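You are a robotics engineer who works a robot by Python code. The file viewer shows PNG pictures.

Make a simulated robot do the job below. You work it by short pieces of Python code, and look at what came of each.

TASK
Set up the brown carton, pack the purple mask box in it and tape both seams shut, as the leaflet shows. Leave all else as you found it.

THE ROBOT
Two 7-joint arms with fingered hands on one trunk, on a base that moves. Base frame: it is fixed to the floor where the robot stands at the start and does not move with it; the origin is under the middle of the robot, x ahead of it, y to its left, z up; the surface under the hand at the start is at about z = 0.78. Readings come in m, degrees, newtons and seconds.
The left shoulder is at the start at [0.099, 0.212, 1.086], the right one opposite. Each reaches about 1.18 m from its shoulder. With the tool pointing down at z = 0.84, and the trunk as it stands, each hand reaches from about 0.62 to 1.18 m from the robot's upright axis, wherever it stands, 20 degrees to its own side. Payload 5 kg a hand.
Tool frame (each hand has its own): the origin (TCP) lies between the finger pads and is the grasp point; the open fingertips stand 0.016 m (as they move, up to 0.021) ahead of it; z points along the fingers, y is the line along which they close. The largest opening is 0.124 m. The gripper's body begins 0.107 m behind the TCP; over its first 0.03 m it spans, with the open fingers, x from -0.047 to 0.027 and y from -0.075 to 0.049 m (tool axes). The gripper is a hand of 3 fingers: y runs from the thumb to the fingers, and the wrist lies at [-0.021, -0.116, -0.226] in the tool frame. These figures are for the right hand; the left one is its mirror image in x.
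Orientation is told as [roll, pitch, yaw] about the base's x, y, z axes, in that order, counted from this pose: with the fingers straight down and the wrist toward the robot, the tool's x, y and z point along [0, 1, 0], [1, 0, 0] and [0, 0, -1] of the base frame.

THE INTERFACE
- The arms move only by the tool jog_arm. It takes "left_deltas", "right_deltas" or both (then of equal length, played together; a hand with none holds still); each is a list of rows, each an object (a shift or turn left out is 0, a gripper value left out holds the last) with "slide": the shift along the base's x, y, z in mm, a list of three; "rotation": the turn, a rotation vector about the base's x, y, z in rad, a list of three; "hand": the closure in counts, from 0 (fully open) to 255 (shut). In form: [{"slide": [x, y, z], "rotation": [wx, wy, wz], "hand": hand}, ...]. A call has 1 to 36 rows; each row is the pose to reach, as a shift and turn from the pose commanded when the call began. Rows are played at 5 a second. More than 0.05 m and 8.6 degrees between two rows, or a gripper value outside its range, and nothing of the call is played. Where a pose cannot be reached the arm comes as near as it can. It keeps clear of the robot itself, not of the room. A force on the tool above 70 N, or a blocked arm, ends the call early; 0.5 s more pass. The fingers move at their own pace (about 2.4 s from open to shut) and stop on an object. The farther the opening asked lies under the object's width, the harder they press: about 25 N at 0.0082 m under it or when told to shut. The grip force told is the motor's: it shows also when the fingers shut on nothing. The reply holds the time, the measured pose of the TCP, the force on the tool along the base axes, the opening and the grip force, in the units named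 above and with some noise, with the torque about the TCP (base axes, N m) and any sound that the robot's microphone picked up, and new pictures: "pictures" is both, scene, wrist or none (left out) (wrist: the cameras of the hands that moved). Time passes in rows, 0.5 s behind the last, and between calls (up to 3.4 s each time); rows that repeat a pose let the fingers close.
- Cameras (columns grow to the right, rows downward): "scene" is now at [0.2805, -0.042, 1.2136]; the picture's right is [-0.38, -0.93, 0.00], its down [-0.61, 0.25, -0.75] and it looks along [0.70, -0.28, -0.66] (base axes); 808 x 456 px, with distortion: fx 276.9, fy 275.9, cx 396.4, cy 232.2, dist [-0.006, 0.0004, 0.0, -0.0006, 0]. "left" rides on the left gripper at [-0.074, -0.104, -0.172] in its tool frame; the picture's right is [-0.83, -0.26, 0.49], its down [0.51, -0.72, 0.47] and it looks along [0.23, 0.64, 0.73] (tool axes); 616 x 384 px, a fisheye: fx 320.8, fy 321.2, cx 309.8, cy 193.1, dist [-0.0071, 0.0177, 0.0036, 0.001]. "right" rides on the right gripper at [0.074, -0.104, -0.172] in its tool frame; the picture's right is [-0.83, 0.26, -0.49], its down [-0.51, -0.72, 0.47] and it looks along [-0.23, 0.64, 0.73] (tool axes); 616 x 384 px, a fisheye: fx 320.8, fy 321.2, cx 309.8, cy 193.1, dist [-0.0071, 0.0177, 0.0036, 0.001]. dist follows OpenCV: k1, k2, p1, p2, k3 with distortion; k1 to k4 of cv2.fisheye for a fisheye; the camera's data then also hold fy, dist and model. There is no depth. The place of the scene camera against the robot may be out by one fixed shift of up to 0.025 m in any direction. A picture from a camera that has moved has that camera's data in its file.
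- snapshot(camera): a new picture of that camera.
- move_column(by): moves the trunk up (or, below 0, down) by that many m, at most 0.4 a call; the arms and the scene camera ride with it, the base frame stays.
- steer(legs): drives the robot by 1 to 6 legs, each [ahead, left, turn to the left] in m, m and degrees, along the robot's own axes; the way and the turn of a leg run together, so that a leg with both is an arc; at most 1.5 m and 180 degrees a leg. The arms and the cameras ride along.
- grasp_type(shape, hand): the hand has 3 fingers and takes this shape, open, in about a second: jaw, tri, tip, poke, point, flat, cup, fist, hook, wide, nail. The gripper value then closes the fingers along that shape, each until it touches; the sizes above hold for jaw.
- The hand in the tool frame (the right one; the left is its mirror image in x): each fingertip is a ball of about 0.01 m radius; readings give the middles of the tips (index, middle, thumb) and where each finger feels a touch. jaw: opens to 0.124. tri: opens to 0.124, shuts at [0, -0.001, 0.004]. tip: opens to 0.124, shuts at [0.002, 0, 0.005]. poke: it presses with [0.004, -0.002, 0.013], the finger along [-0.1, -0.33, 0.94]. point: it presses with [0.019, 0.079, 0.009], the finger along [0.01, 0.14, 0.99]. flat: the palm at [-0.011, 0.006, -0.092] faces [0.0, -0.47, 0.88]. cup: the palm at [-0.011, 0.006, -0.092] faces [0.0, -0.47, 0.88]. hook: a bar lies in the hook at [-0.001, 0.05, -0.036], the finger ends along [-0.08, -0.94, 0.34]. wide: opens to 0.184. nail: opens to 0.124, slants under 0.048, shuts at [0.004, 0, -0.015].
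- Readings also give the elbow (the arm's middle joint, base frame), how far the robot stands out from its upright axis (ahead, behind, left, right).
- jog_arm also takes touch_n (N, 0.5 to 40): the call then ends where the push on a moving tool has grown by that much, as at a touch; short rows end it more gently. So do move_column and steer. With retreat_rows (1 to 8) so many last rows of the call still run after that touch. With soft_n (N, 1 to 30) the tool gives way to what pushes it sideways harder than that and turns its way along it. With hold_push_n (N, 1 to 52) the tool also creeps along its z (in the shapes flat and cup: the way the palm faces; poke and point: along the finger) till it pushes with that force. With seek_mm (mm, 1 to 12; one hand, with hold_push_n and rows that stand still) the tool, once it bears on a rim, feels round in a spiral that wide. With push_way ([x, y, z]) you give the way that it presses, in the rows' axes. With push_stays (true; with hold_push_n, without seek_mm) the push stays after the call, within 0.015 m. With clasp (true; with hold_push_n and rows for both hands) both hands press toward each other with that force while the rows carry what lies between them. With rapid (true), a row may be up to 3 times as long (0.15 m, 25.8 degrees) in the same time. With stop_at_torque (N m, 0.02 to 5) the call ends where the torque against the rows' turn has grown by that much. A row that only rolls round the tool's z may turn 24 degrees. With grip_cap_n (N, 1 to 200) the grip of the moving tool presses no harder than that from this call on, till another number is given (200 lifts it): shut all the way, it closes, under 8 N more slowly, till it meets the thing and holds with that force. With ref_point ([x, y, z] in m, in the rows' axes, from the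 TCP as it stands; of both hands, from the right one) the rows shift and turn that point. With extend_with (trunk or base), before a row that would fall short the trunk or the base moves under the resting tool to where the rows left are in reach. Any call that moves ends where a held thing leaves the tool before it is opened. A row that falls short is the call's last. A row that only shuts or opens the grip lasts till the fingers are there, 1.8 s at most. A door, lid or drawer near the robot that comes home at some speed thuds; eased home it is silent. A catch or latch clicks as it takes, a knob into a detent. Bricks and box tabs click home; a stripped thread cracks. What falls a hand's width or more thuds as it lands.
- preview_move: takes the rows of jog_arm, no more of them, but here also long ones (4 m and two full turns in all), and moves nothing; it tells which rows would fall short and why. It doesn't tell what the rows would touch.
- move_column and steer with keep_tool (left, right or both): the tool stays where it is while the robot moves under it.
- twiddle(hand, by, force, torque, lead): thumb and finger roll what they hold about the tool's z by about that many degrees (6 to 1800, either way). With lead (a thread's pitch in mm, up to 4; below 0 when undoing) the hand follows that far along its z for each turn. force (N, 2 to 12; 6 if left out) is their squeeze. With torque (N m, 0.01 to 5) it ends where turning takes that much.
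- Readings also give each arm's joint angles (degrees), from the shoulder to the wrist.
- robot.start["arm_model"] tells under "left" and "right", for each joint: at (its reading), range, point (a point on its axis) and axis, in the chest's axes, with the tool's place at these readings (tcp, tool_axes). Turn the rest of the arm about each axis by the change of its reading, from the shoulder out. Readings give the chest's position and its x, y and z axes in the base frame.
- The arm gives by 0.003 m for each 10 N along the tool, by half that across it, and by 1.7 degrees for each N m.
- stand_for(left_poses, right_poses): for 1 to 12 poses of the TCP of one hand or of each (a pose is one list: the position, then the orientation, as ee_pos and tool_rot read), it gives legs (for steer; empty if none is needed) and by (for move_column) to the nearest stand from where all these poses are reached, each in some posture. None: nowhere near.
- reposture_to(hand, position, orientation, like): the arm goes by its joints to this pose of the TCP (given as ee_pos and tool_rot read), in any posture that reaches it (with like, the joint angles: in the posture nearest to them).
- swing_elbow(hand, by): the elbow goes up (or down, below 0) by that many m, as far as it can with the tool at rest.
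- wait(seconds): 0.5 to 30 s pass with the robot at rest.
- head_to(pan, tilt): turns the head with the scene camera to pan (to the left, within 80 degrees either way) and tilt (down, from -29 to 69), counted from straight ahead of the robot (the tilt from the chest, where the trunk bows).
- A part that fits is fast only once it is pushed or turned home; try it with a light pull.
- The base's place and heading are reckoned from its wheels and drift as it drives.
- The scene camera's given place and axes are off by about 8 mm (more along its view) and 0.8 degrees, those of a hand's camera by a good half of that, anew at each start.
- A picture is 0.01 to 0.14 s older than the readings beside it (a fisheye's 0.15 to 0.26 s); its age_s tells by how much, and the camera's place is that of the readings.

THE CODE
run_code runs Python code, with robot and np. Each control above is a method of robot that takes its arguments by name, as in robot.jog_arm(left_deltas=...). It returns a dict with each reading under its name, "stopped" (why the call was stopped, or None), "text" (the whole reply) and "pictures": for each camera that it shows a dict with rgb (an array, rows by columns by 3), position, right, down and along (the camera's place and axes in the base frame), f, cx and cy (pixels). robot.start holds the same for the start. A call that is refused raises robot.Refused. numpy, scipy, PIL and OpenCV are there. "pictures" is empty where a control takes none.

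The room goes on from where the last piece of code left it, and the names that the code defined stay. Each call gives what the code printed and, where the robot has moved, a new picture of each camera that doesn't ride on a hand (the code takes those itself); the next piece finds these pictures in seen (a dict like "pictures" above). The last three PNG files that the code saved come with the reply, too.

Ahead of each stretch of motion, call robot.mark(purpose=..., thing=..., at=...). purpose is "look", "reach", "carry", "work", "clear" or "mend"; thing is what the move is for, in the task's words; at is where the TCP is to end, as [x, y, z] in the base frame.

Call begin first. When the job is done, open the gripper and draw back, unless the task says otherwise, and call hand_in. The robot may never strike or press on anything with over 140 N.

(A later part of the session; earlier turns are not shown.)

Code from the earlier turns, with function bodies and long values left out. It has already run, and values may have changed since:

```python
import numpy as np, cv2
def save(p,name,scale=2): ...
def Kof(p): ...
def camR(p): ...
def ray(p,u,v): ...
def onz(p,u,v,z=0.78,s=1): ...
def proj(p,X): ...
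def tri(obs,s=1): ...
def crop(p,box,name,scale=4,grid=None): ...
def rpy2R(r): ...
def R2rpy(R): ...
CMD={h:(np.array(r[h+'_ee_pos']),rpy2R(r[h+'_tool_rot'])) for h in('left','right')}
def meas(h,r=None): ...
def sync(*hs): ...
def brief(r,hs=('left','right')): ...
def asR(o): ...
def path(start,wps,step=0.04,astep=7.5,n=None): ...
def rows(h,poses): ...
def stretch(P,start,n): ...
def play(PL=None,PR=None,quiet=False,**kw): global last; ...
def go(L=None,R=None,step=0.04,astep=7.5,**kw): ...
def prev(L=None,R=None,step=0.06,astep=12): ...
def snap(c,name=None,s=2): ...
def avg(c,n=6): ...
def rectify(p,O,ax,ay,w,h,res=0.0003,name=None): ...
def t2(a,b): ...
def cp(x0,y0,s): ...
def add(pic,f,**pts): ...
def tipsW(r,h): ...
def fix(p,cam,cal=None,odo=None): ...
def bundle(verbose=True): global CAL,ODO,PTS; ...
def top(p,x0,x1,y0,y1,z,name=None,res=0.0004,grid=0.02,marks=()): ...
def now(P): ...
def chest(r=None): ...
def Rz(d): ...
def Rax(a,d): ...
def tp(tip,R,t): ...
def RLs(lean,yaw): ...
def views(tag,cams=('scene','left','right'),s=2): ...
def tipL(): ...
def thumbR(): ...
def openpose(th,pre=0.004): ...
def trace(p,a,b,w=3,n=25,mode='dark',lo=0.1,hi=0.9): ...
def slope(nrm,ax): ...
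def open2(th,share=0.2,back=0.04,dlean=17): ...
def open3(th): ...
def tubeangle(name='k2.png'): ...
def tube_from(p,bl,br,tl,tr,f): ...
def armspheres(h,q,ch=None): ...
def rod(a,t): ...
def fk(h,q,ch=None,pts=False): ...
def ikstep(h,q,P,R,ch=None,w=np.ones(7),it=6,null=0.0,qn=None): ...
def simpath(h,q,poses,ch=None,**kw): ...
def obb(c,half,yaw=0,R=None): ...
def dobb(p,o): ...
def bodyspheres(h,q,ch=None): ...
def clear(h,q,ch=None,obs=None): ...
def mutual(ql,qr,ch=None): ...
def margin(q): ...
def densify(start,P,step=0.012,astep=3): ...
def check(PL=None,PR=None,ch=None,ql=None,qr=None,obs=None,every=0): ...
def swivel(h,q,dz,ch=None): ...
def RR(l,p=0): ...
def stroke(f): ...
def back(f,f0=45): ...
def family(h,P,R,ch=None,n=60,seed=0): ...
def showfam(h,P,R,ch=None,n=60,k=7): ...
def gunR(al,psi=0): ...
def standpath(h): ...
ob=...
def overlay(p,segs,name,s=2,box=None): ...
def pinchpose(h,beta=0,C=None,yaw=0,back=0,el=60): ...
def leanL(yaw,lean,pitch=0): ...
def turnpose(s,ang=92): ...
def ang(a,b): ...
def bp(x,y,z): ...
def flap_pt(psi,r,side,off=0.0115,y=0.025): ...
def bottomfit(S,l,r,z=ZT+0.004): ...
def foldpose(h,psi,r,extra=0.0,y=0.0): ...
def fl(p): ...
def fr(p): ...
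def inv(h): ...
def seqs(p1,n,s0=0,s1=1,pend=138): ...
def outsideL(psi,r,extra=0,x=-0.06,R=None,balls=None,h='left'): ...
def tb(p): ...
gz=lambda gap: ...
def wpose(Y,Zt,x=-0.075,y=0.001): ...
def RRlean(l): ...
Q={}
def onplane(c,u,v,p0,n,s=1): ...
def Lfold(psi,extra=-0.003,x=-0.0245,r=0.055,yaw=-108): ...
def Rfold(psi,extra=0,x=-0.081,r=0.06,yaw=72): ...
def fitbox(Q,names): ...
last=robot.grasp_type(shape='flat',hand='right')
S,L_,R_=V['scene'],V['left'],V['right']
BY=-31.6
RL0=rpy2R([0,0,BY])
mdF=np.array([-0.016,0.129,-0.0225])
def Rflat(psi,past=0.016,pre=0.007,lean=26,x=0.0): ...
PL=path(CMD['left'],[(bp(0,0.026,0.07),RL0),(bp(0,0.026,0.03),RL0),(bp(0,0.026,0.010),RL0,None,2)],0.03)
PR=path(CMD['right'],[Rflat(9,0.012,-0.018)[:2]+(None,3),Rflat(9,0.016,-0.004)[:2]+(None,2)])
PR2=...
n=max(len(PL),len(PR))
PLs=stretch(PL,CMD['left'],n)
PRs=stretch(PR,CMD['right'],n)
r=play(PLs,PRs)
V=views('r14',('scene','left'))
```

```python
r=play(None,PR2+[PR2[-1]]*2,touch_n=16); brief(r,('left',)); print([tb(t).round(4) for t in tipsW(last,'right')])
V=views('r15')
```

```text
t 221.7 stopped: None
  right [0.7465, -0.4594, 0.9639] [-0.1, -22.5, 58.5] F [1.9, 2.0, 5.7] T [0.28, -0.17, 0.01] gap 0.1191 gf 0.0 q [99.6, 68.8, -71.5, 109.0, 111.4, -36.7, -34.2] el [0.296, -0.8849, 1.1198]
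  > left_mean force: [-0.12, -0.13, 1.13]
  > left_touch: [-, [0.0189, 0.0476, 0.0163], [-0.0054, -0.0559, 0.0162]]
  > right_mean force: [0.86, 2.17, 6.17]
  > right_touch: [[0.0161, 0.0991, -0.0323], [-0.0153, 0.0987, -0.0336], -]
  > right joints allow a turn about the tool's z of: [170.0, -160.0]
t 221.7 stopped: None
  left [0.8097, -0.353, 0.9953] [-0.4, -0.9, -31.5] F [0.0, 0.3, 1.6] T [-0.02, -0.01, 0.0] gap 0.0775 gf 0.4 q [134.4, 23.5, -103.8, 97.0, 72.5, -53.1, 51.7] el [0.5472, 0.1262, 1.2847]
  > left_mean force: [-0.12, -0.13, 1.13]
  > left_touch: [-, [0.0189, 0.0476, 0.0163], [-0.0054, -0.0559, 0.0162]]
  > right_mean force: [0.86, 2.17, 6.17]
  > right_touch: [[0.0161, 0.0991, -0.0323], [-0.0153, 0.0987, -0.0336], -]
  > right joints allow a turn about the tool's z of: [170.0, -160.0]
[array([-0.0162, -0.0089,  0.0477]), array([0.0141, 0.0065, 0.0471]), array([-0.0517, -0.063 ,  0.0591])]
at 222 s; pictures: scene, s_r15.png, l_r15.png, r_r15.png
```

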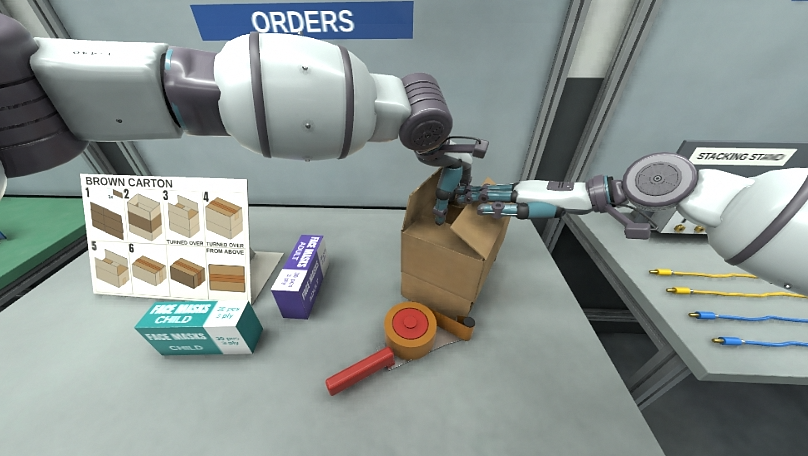

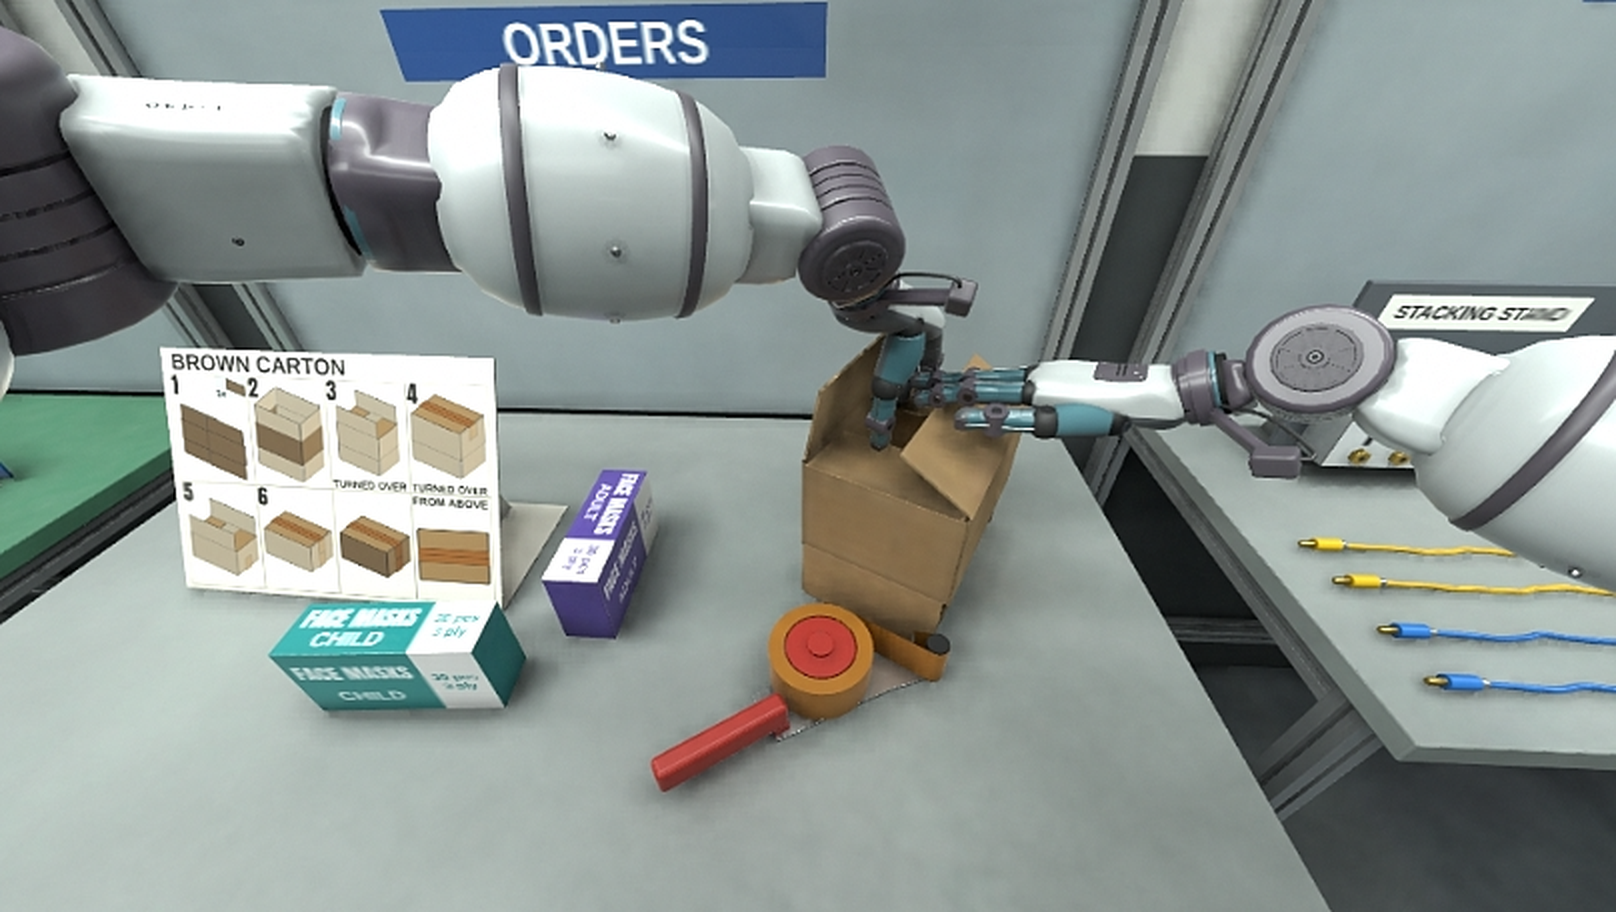

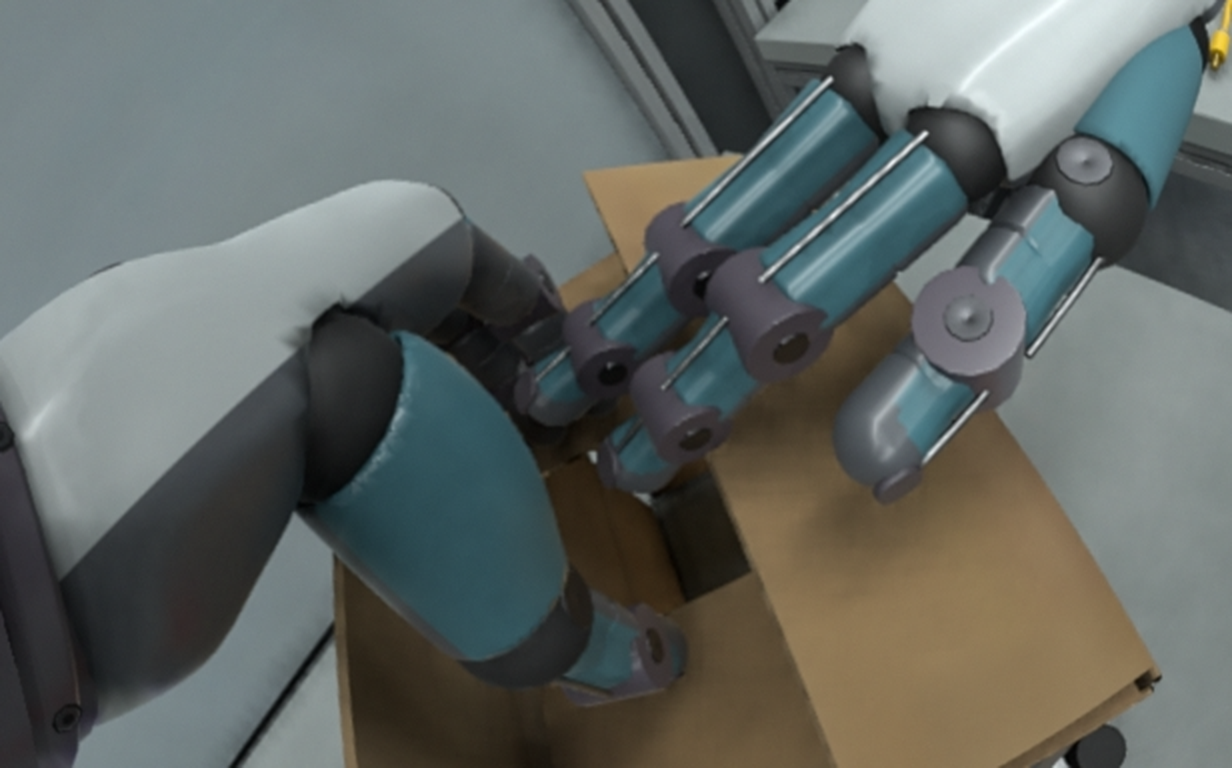

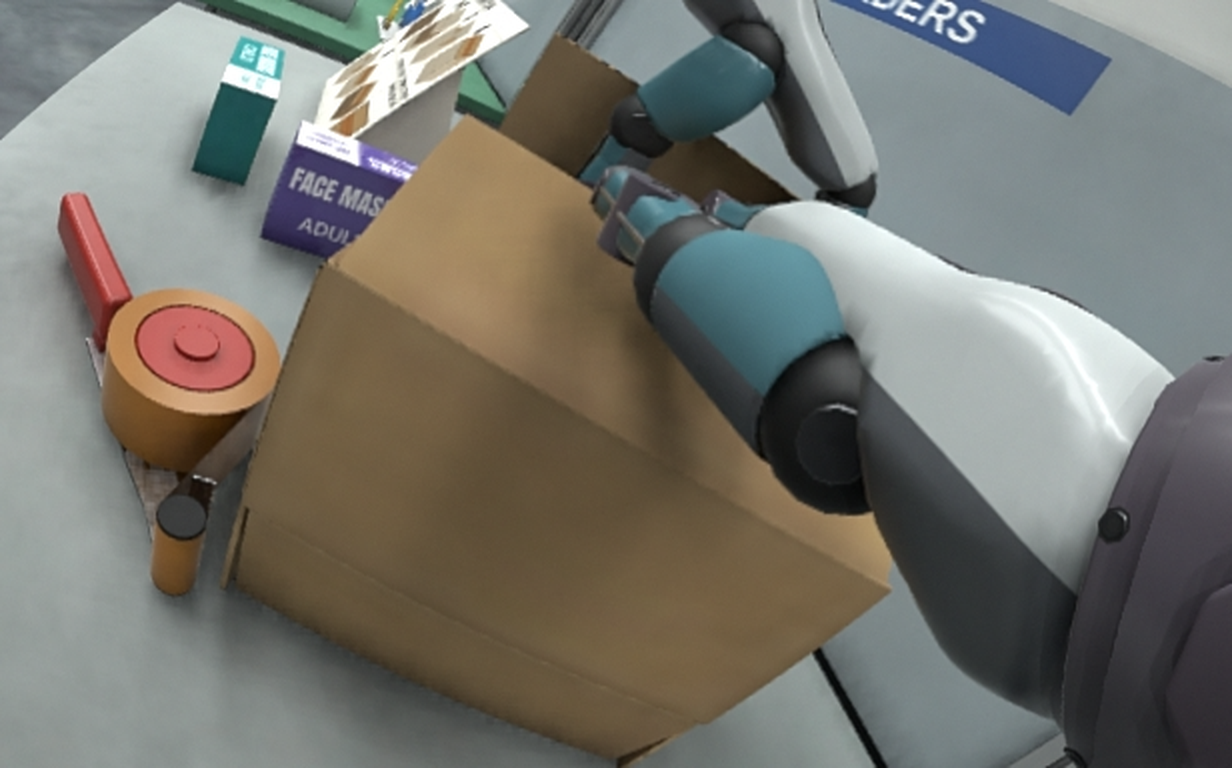

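```python
S,L_,R_=V['scene'],V['left'],V['right']
for nm,o in dict(NLtop=[(S,818,391),(R_,558,36)],NRtop=[(S,902,456),(R_,467,115)],FRtop=[(S,976,355),(L_,585,174)],NRh=[(S,972,521),(L_,1160,680),(R_,323,264)],FRh=[(L_,733,154),(R_,890,588)]).items():
    p,e=tri(o,2); Q[nm]=p; print(nm,tb(p).round(4),e)
Q['NLh']=onz(S,803,461,0.986,2)
print(tb(Q['NLh'])); print(fitbox(Q,['NLh','NRh','FRh']))
```

```text
NLtop [-0.1175  0.06    0.087 ] [0.0008, 0.0008]
NRtop [-0.1198 -0.0285  0.0469] [0.0012, 0.0012]
FRtop [ 0.1262 -0.0254  0.0401] [0.0002, 0.0002]
NRh [-0.1226 -0.101   0.0015] [0.0008, 0.0017, 0.0017]
FRh [ 0.139 -0.085 -0.004] [0.0025, 0.0025]
[-0.121   0.0739  0.0015]
(array([ 0.8014, -0.3777]), np.float64(-28.456623834878613), array([[-0.0009, -0.0001],
       [ 0.0097, -0.004 ],
       [-0.0087,  0.0041]]))
at 222 s; pictures: none, as the robot has not moved
```

```python
BC=bp(0,-0.012,0); BY=-30.8; ex,ey=Rz(BY)[:,0],Rz(BY)[:,1]
t0=tb(CMD['right'][0]+CMD['right'][1]@mdF); print(t0)
def Rtip(y,z,lean,x=None):
    R=rpy2R([0,-lean,58.4]); return (bp(t0[0] if x is None else x,y,z)-R@mdF,R,None)
PR=[Rtip(t0[1]+0.002,0.037,23),Rtip(t0[1]+0.004,0.029,24),Rtip(t0[1]+0.004,0.022,24)]+[Rtip(y,z,l) for y,z,l in zip(np.linspace(t0[1]-0.001,-0.018,8),np.linspace(0.020,0.016,8),np.linspace(24,21,8))]
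pL,RL1=CMD['left']
PL=[(pL+ey*d,RL1,None) for d in np.interp(np.arange(len(PR)),[0,4],[0.002,0.008])]
r=play(PL+[PL[-1]]*2,PR+[PR[-1]]*2,touch_n=12); print([tb(t).round(4) for t in tipsW(last,'right')])
V=views('r16')
```

```text
[0.0162 0.0136 0.0467]
t 225.4 stopped: None
  left [0.8129, -0.3474, 0.9964] [-0.2, -0.9, -31.3] F [-4.3, -6.1, 1.8] T [0.09, -0.15, -0.08] gap 0.0776 gf 1.1 q [134.5, 24.0, -103.6, 96.9, 72.7, -53.3, 51.0] el [0.5475, 0.1324, 1.2853]
  right [0.7305, -0.4887, 0.9343] [-0.2, -20.9, 58.3] F [4.9, 7.1, 4.7] T [-0.04, 0.15, -0.17] gap 0.0003 gf 0.0 q [97.6, 71.6, -72.5, 109.5, 113.2, -36.2, -38.3] el [0.2728, -0.8933, 1.1253]
  > left_mean force: [-4.42, -4.77, 1.68]
  > left_touch: [-, [0.0219, 0.0475, 0.0071], [0.0099, -0.0573, -0.0215]]
  > right_mean force: [4.88, 6.26, 4.58]
  > right_touch: [[0.0154, 0.1077, -0.0331], [-0.0147, 0.1122, -0.0305], -]
  > left joints allow a turn about the tool's z of: [180.0, -150.0]
  > right joints allow a turn about the tool's z of: [20.0, -160.0]
[array([-0.0138, -0.0256,  0.0207]), array([ 0.0165, -0.0127,  0.0187]), array([-0.0511, -0.0812,  0.0282])]
at 225 s; pictures: scene, s_r16.png, l_r16.png, r_r16.png
```

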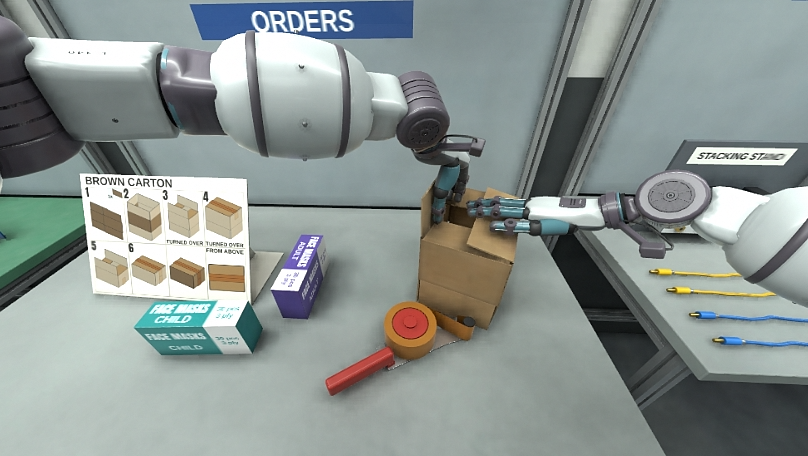

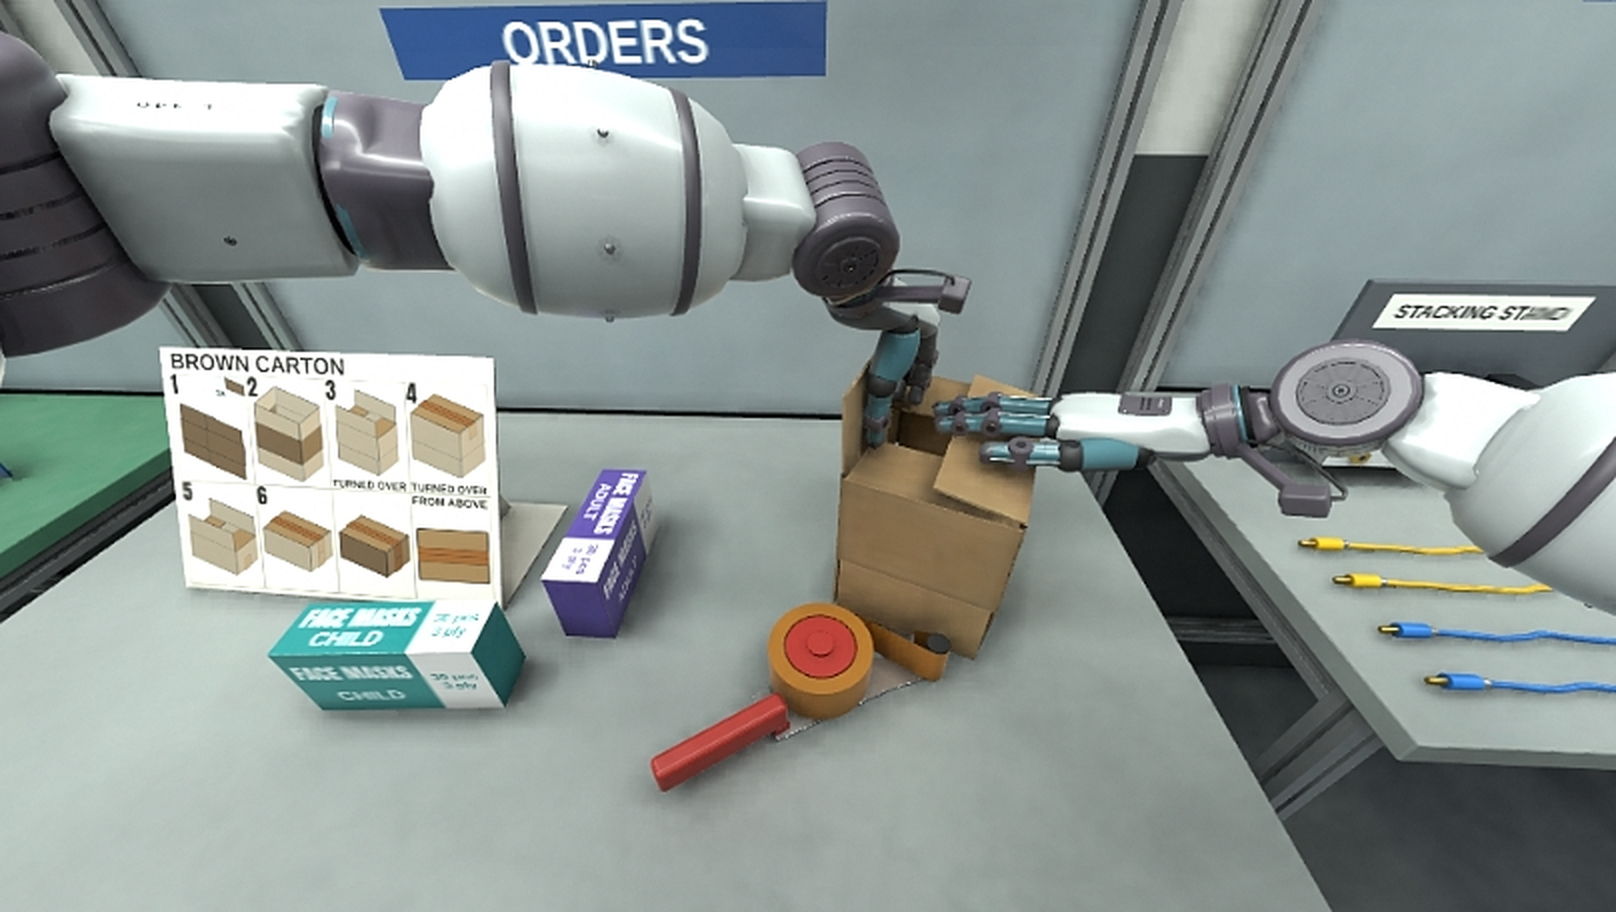

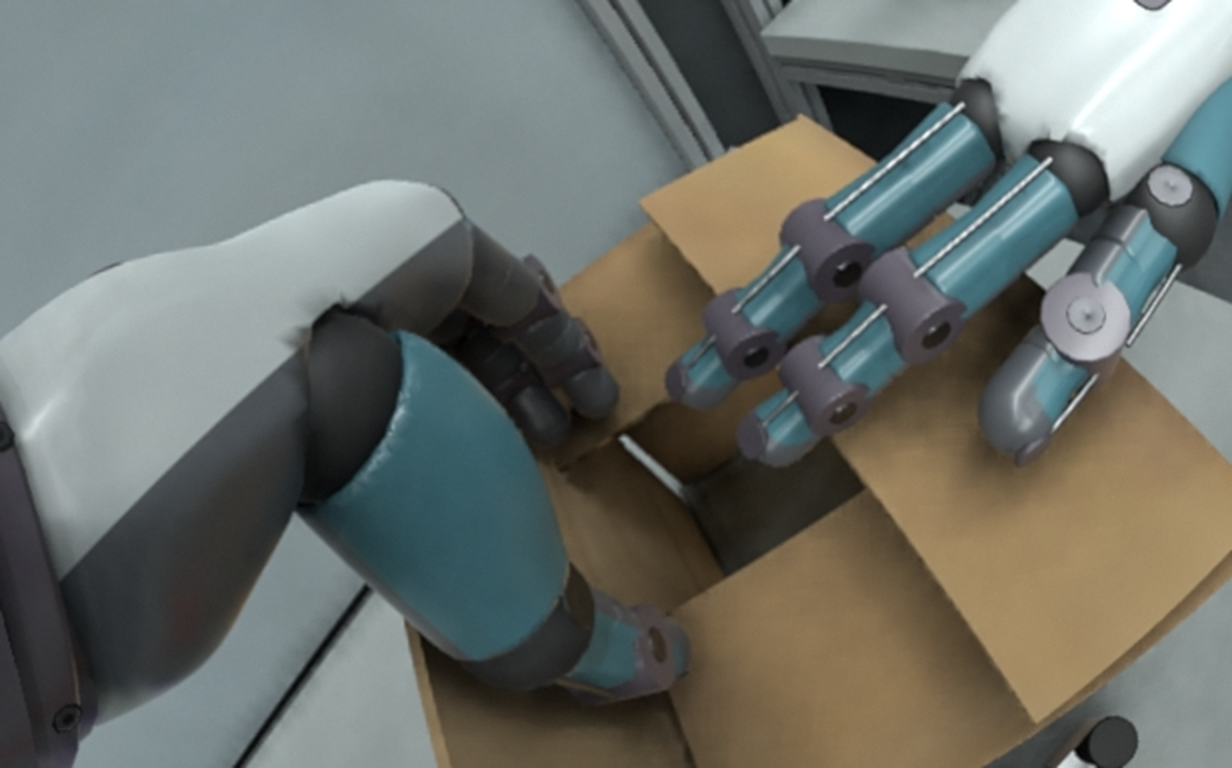

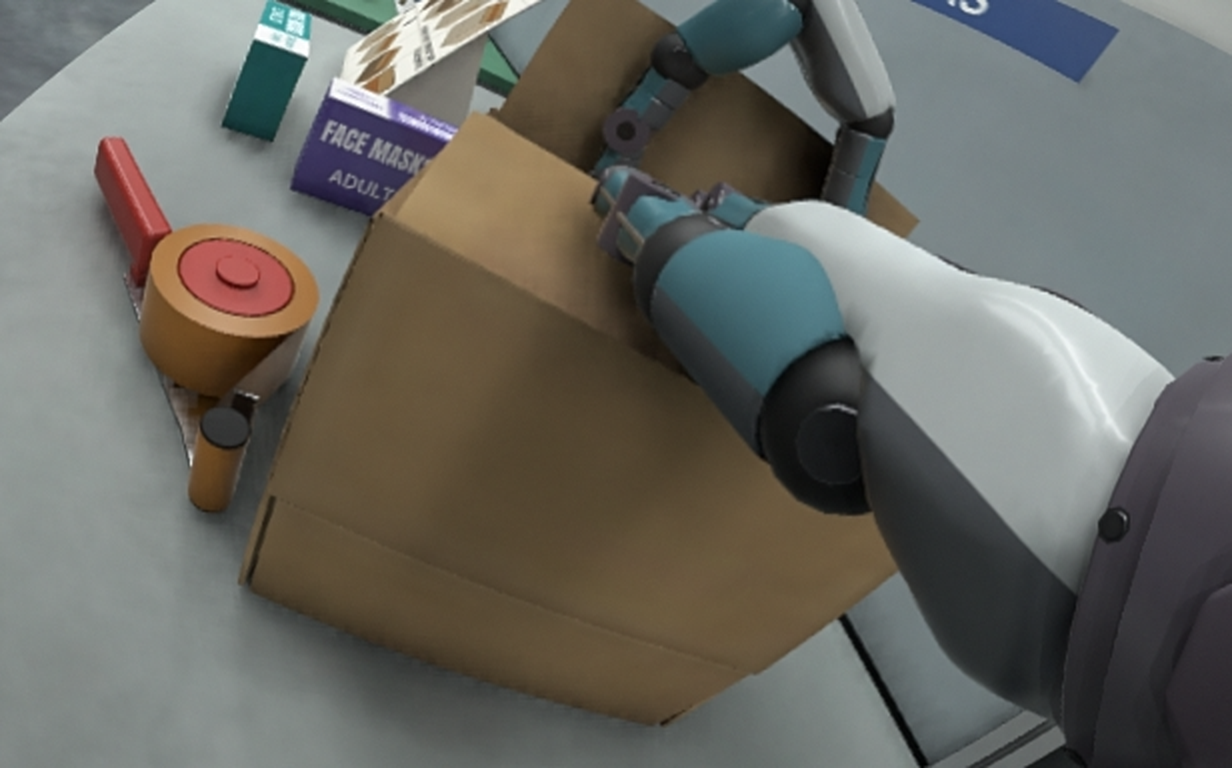

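```python
S,L_,R_=V['scene'],V['left'],V['right']
for nm,o in dict(NRtop=[(S,934,487),(R_,472,112),(L_,1037,722)],FRtop=[(S,977,374),(L_,641,204)],NRh=[(S,1027,527),(R_,375,217)],FRh=[(L_,800,115),(S,1037,397)],NLh=[(S,841,481),(R_,490,110)],NLtop=[(S,843,399),(R_,578,-8)]).items():
    p,e=tri(o,2); Q[nm]=p; print(nm,tb(p).round(4),e)
print(tb(onz(S,841,481,0.986,2)),tb(onz(L_,800,115,0.988,2)))
Q['FRh']=onz(L_,800,115,0.988,2); Q['NLh']=onz(S,841,481,0.986,2)
print(fitbox(Q,['NLh','NRh','FRh']))
print([tb(t).round(4) for t in tipsW(last,'left')])
```

```text
NRtop [-0.1153 -0.0473  0.0186] [0.0005, 0.0006, 0.0007]
FRtop [ 0.1088 -0.0231  0.0229] [0.0015, 0.0015]
NRh [-0.1105 -0.1328  0.0028] [0.0009, 0.0009]
FRh [ 0.1081 -0.0977  0.0156] [0.0023, 0.0023]
NLh [-0.1247  0.0414  0.0001] [0.003, 0.003]
NLtop [-0.1169  0.0481  0.0808] [0.0031, 0.0031]
[-0.1307  0.0387  0.0015] [ 0.1283 -0.1045  0.0035]
(array([ 0.7776, -0.4083]), np.float64(-24.125222126906856), array([[-0.0003,  0.0005],
       [-0.0005,  0.0002],
       [ 0.0008, -0.0007]]))
[array([0.0462, 0.0291, 0.0079]), array([0.0461, 0.0512, 0.0085]), array([-0.0523,  0.0376,  0.0077])]
at 225 s; pictures: none, as the robot has not moved
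```

```python
BC=np.array([0.7776,-0.4083,0.9845]); BY=-24.1; ex,ey=Rz(BY)[:,0],Rz(BY)[:,1]
t0=tb(CMD['right'][0]+CMD['right'][1]@mdF); print(t0,[tb(t).round(4) for t in tipsW(last,'right')])
PR=[Rtip(y,z,l) for y,z,l in zip(np.linspace(t0[1]-0.004,-0.024,9),np.linspace(t0[2],0.013,9),np.linspace(21,20,9))]
pL,RL1=CMD['left']
PL=[(pL+ey*d,RL1,None) for d in np.interp(np.arange(len(PR)),[0,4],[0.001,0.004])]
r=play(PL+[PL[-1]]*2,PR+[PR[-1]]*2,touch_n=12); print([tb(t).round(4) for t in tipsW(last,'right')])
V=views('r17')
```

```text
[0.0187 0.0128 0.016 ] [array([-0.012 ,  0.0087,  0.0207]), array([0.0196, 0.018 , 0.0187]), array([-0.0555, -0.0422,  0.0282])]
t 228.2 stopped: None
  left [0.8151, -0.3441, 0.995] [-0.2, -0.8, -31.3] F [-1.3, -2.0, 0.9] T [0.08, -0.12, -0.04] gap 0.0777 gf 0.4 q [134.3, 24.3, -103.5, 96.7, 73.0, -53.3, 50.4] el [0.5483, 0.1351, 1.2843]
  right [0.7146, -0.5232, 0.9338] [-0.4, -20.4, 58.4] F [0.8, 1.5, 4.5] T [0.37, -0.24, 0.04] gap 0.1187 gf 0.2 q [95.4, 75.3, -70.5, 109.7, 117.5, -37.7, -43.5] el [0.2448, -0.9069, 1.1289]
  > left_mean force: [-1.86, -2.52, 1.36]
  > left_touch: [[-0.0132, 0.0514, 0.0164], [0.0248, 0.0513, -0.0773], [0.0109, -0.0568, -0.0228]]
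  > right_mean force: [1.09, 1.72, 4.17]
  > right_touch: [[0.0154, 0.1157, -0.022], [-0.0149, 0.1314, -0.0185], -]
  > left joints allow a turn about the tool's z of: [180.0, -150.0]
  > right joints allow a turn about the tool's z of: [20.0, -160.0]
[array([-0.0133, -0.0289,  0.0177]), array([ 0.0194, -0.0174,  0.0197]), array([-0.0561, -0.0795,  0.0271])]
at 228 s; pictures: scene, s_r17.png, l_r17.png, r_r17.png
```

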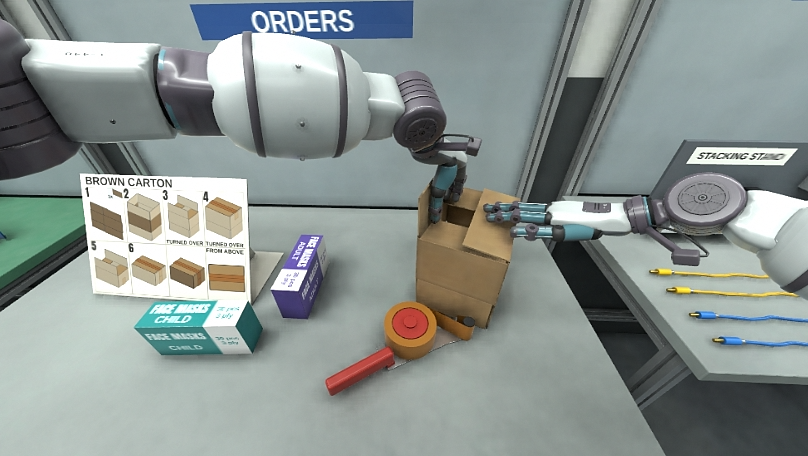

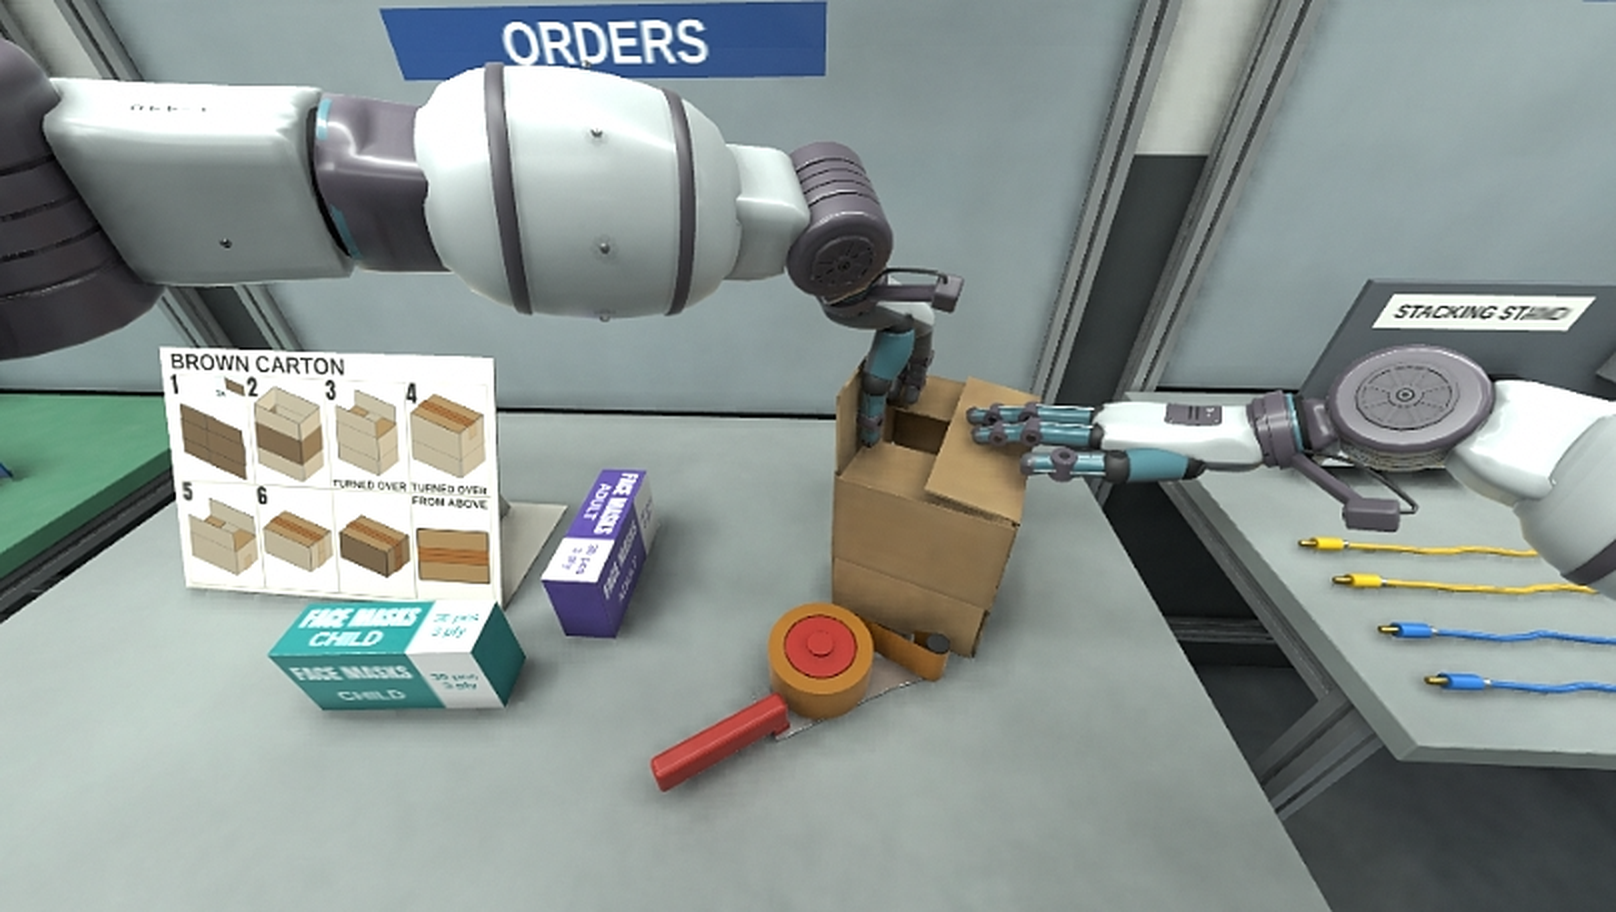

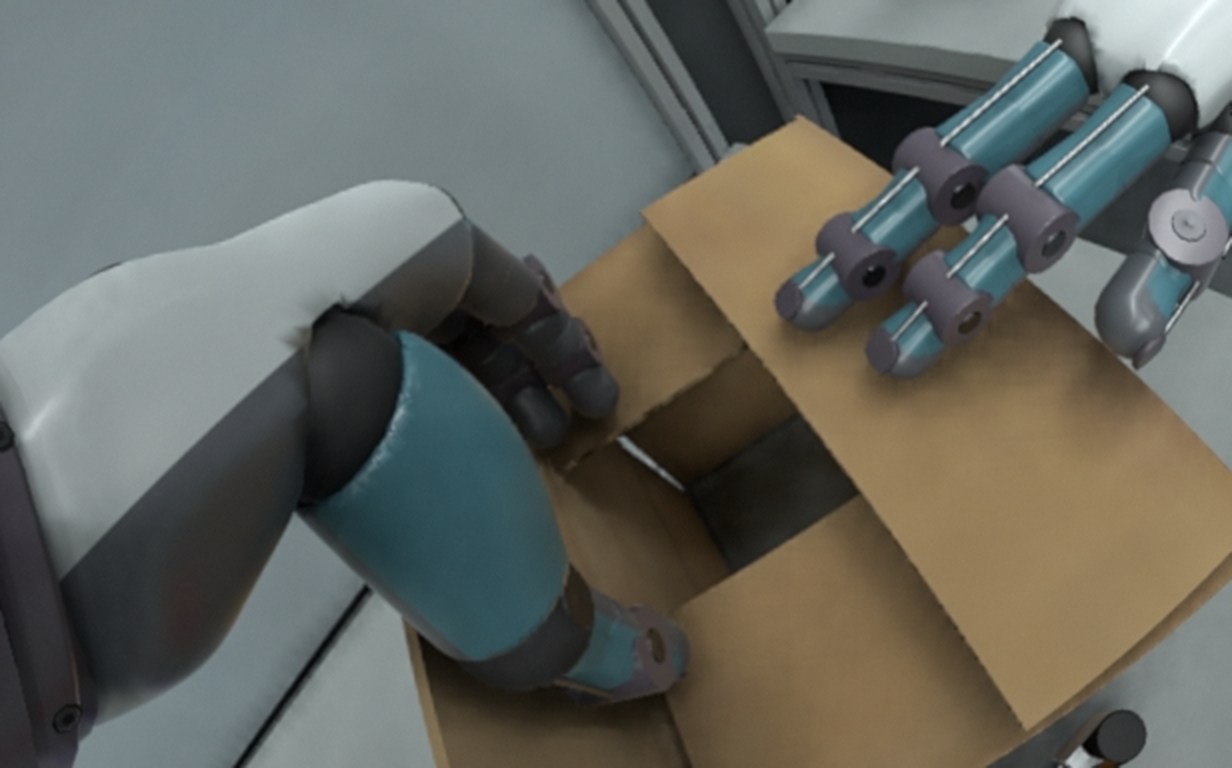

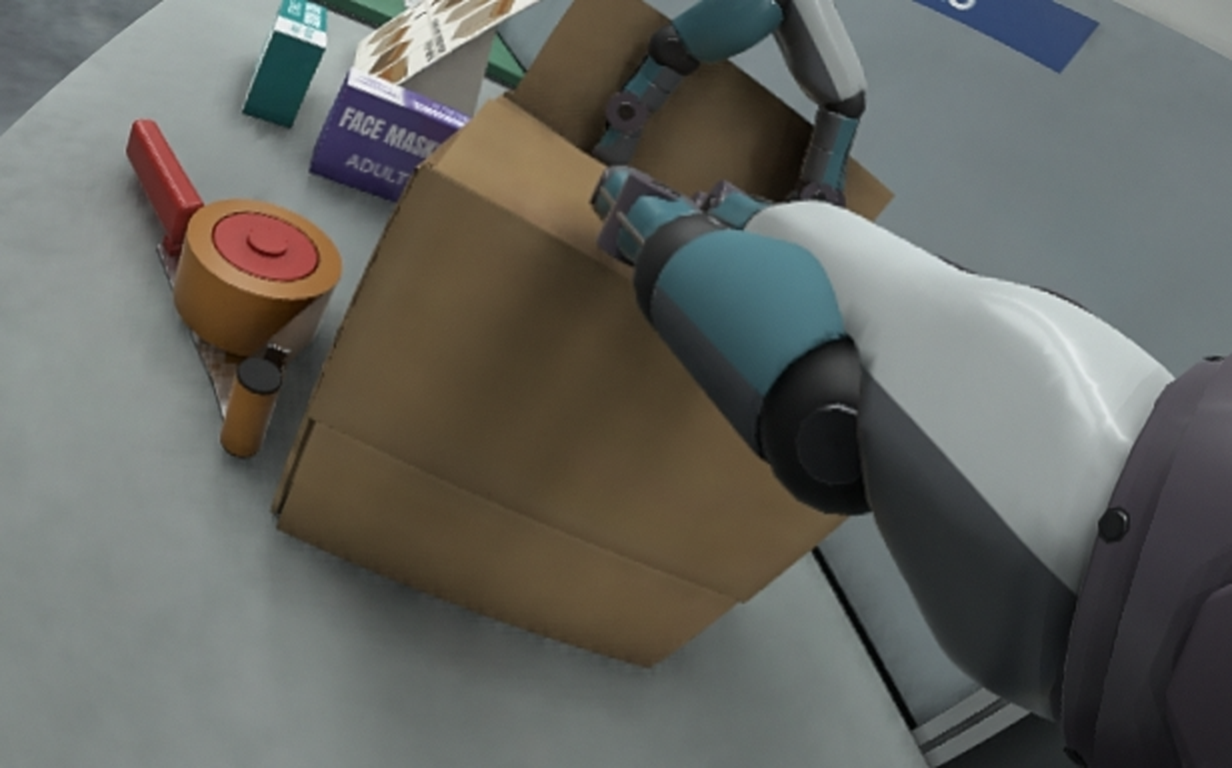

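```python
S,L_,R_=V['scene'],V['left'],V['right']
for nm,o in dict(NRtop=[(S,925,489),(L_,1027,728),(R_,498,97)],FRtop=[(S,968,377),(L_,643,212)],NRh=[(S,1021,523),(R_,420,167)],NLtop=[(S,837,396),(R_,585,-12)]).items():
    p,e=tri(o,2); Q[nm]=p; print(nm,tb(p).round(4),e)
Q['FRh']=onz(L_,797,116,0.988,2); Q['NLh']=onz(S,834,478,0.986,2)
c,th,res=fitbox(Q,['NLh','NRh','FRh']); print(c,th,res)
BC=np.array([c[0],c[1],0.9845]); BY=th; ex,ey=Rz(BY)[:,0],Rz(BY)[:,1]
pL,RL1=CMD['left']; print(tb(pL))
XL=-0.072
s=Lfold(-6,0.006,XL,0.057,BY-90); up=s[0].copy(); up[2]=BC[2]+0.115
PL=[(pL-ey*0.008+[0,0,0.004],RL1,None),(pL-ey*0.016+[0,0,0.025],RL1,None),(pL-ey*0.018+[0,0,0.06],RL1,None),(pL-ey*0.016+[0,0,0.095],RL1,205)]
PL+=path(PL[-1][:2],[(up,s[1],205)])
pR,RR1=CMD['right']; PR=[(pR+[0,0,-min(0.006,0.0015*k)],RR1,None) for k in range(1,len(PL)+1)]
FL=[Lfold(a,np.interp(a,[0,20,70,90],[0,-0.003,-0.003,-0.003]),XL,0.057,BY-90) for a in np.arange(0,91,6)]
o=check(PL+[s]+FL,PR+[PR[-1]]*(1+len(FL)),obs=ob)
robot.mark(purpose="reach",thing="brown carton's left long bottom flap",at=[float(x) for x in s[0]])
r=play(PL,PR); print(r['left_fingertips'])
V=views('r18')
```

```text
NRtop [-0.1142  0.0069  0.0156] [0.0025, 0.0007, 0.003]
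FRtop [0.1146 0.0053 0.0156] [0.0002, 0.0002]
NRh [-0.1196 -0.081   0.0044] [0.0011, 0.0011]
NLtop [-0.105   0.1001  0.0819] [0.0034, 0.0034]
[ 0.7818 -0.4029] -24.138200264813147 [[-0.0009 -0.0005]
 [ 0.0007  0.0011]
 [ 0.0002 -0.0006]]
[0.0089 0.0755 0.01  ]
left n 33 err 0.0000@13 clear 0.193 f21-leaf@16 margin (30, 1) @ 3 qend [120.  21. -84.  85. 117. -72. -53.] elbow [0.56 0.11 1.18]
right n 33 err 0.0000@0 clear 0.214 palm2-roll@3 margin (35, 4) @ 0 qend [ 95.  75. -71. 109. 118. -38. -44.] elbow [ 0.24 -0.91  1.13]
mutual 0.098 palm2 palm2
t 232.0 stopped: None
  left [0.7455, -0.3039, 1.1009] [-0.3, -0.7, -114.1] F [0.0, -0.5, -0.1] T [-0.04, -0.03, 0.05] gap 0.0364 gf 0.0 q [124.8, 24.6, -79.7, 81.3, 123.2, -81.1, -55.6] el [0.5542, 0.1377, 1.2303]
  right [0.714, -0.524, 0.9264] [-0.4, -20.8, 58.3] F [-0.2, 0.9, 6.0] T [0.51, -0.41, 0.01] gap 0.1187 gf 0.0 q [96.1, 75.5, -73.0, 109.5, 119.0, -36.1, -45.5] el [0.246, -0.9078, 1.1384]
  > right_touch: [[0.0169, 0.1151, -0.0224], [-0.0156, 0.1284, -0.0167], -]
  > left joints allow a turn about the tool's z of: [110.0, -240.0]
  > right joints allow a turn about the tool's z of: [20.0, -160.0]
[[-0.0083, 0.0283, 0.0042], [0.0145, 0.0262, 0.0038], [-0.0004, -0.0291, 0.0037]]
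at 232 s; pictures: scene, s_r18.png, l_r18.png, r_r18.png
```

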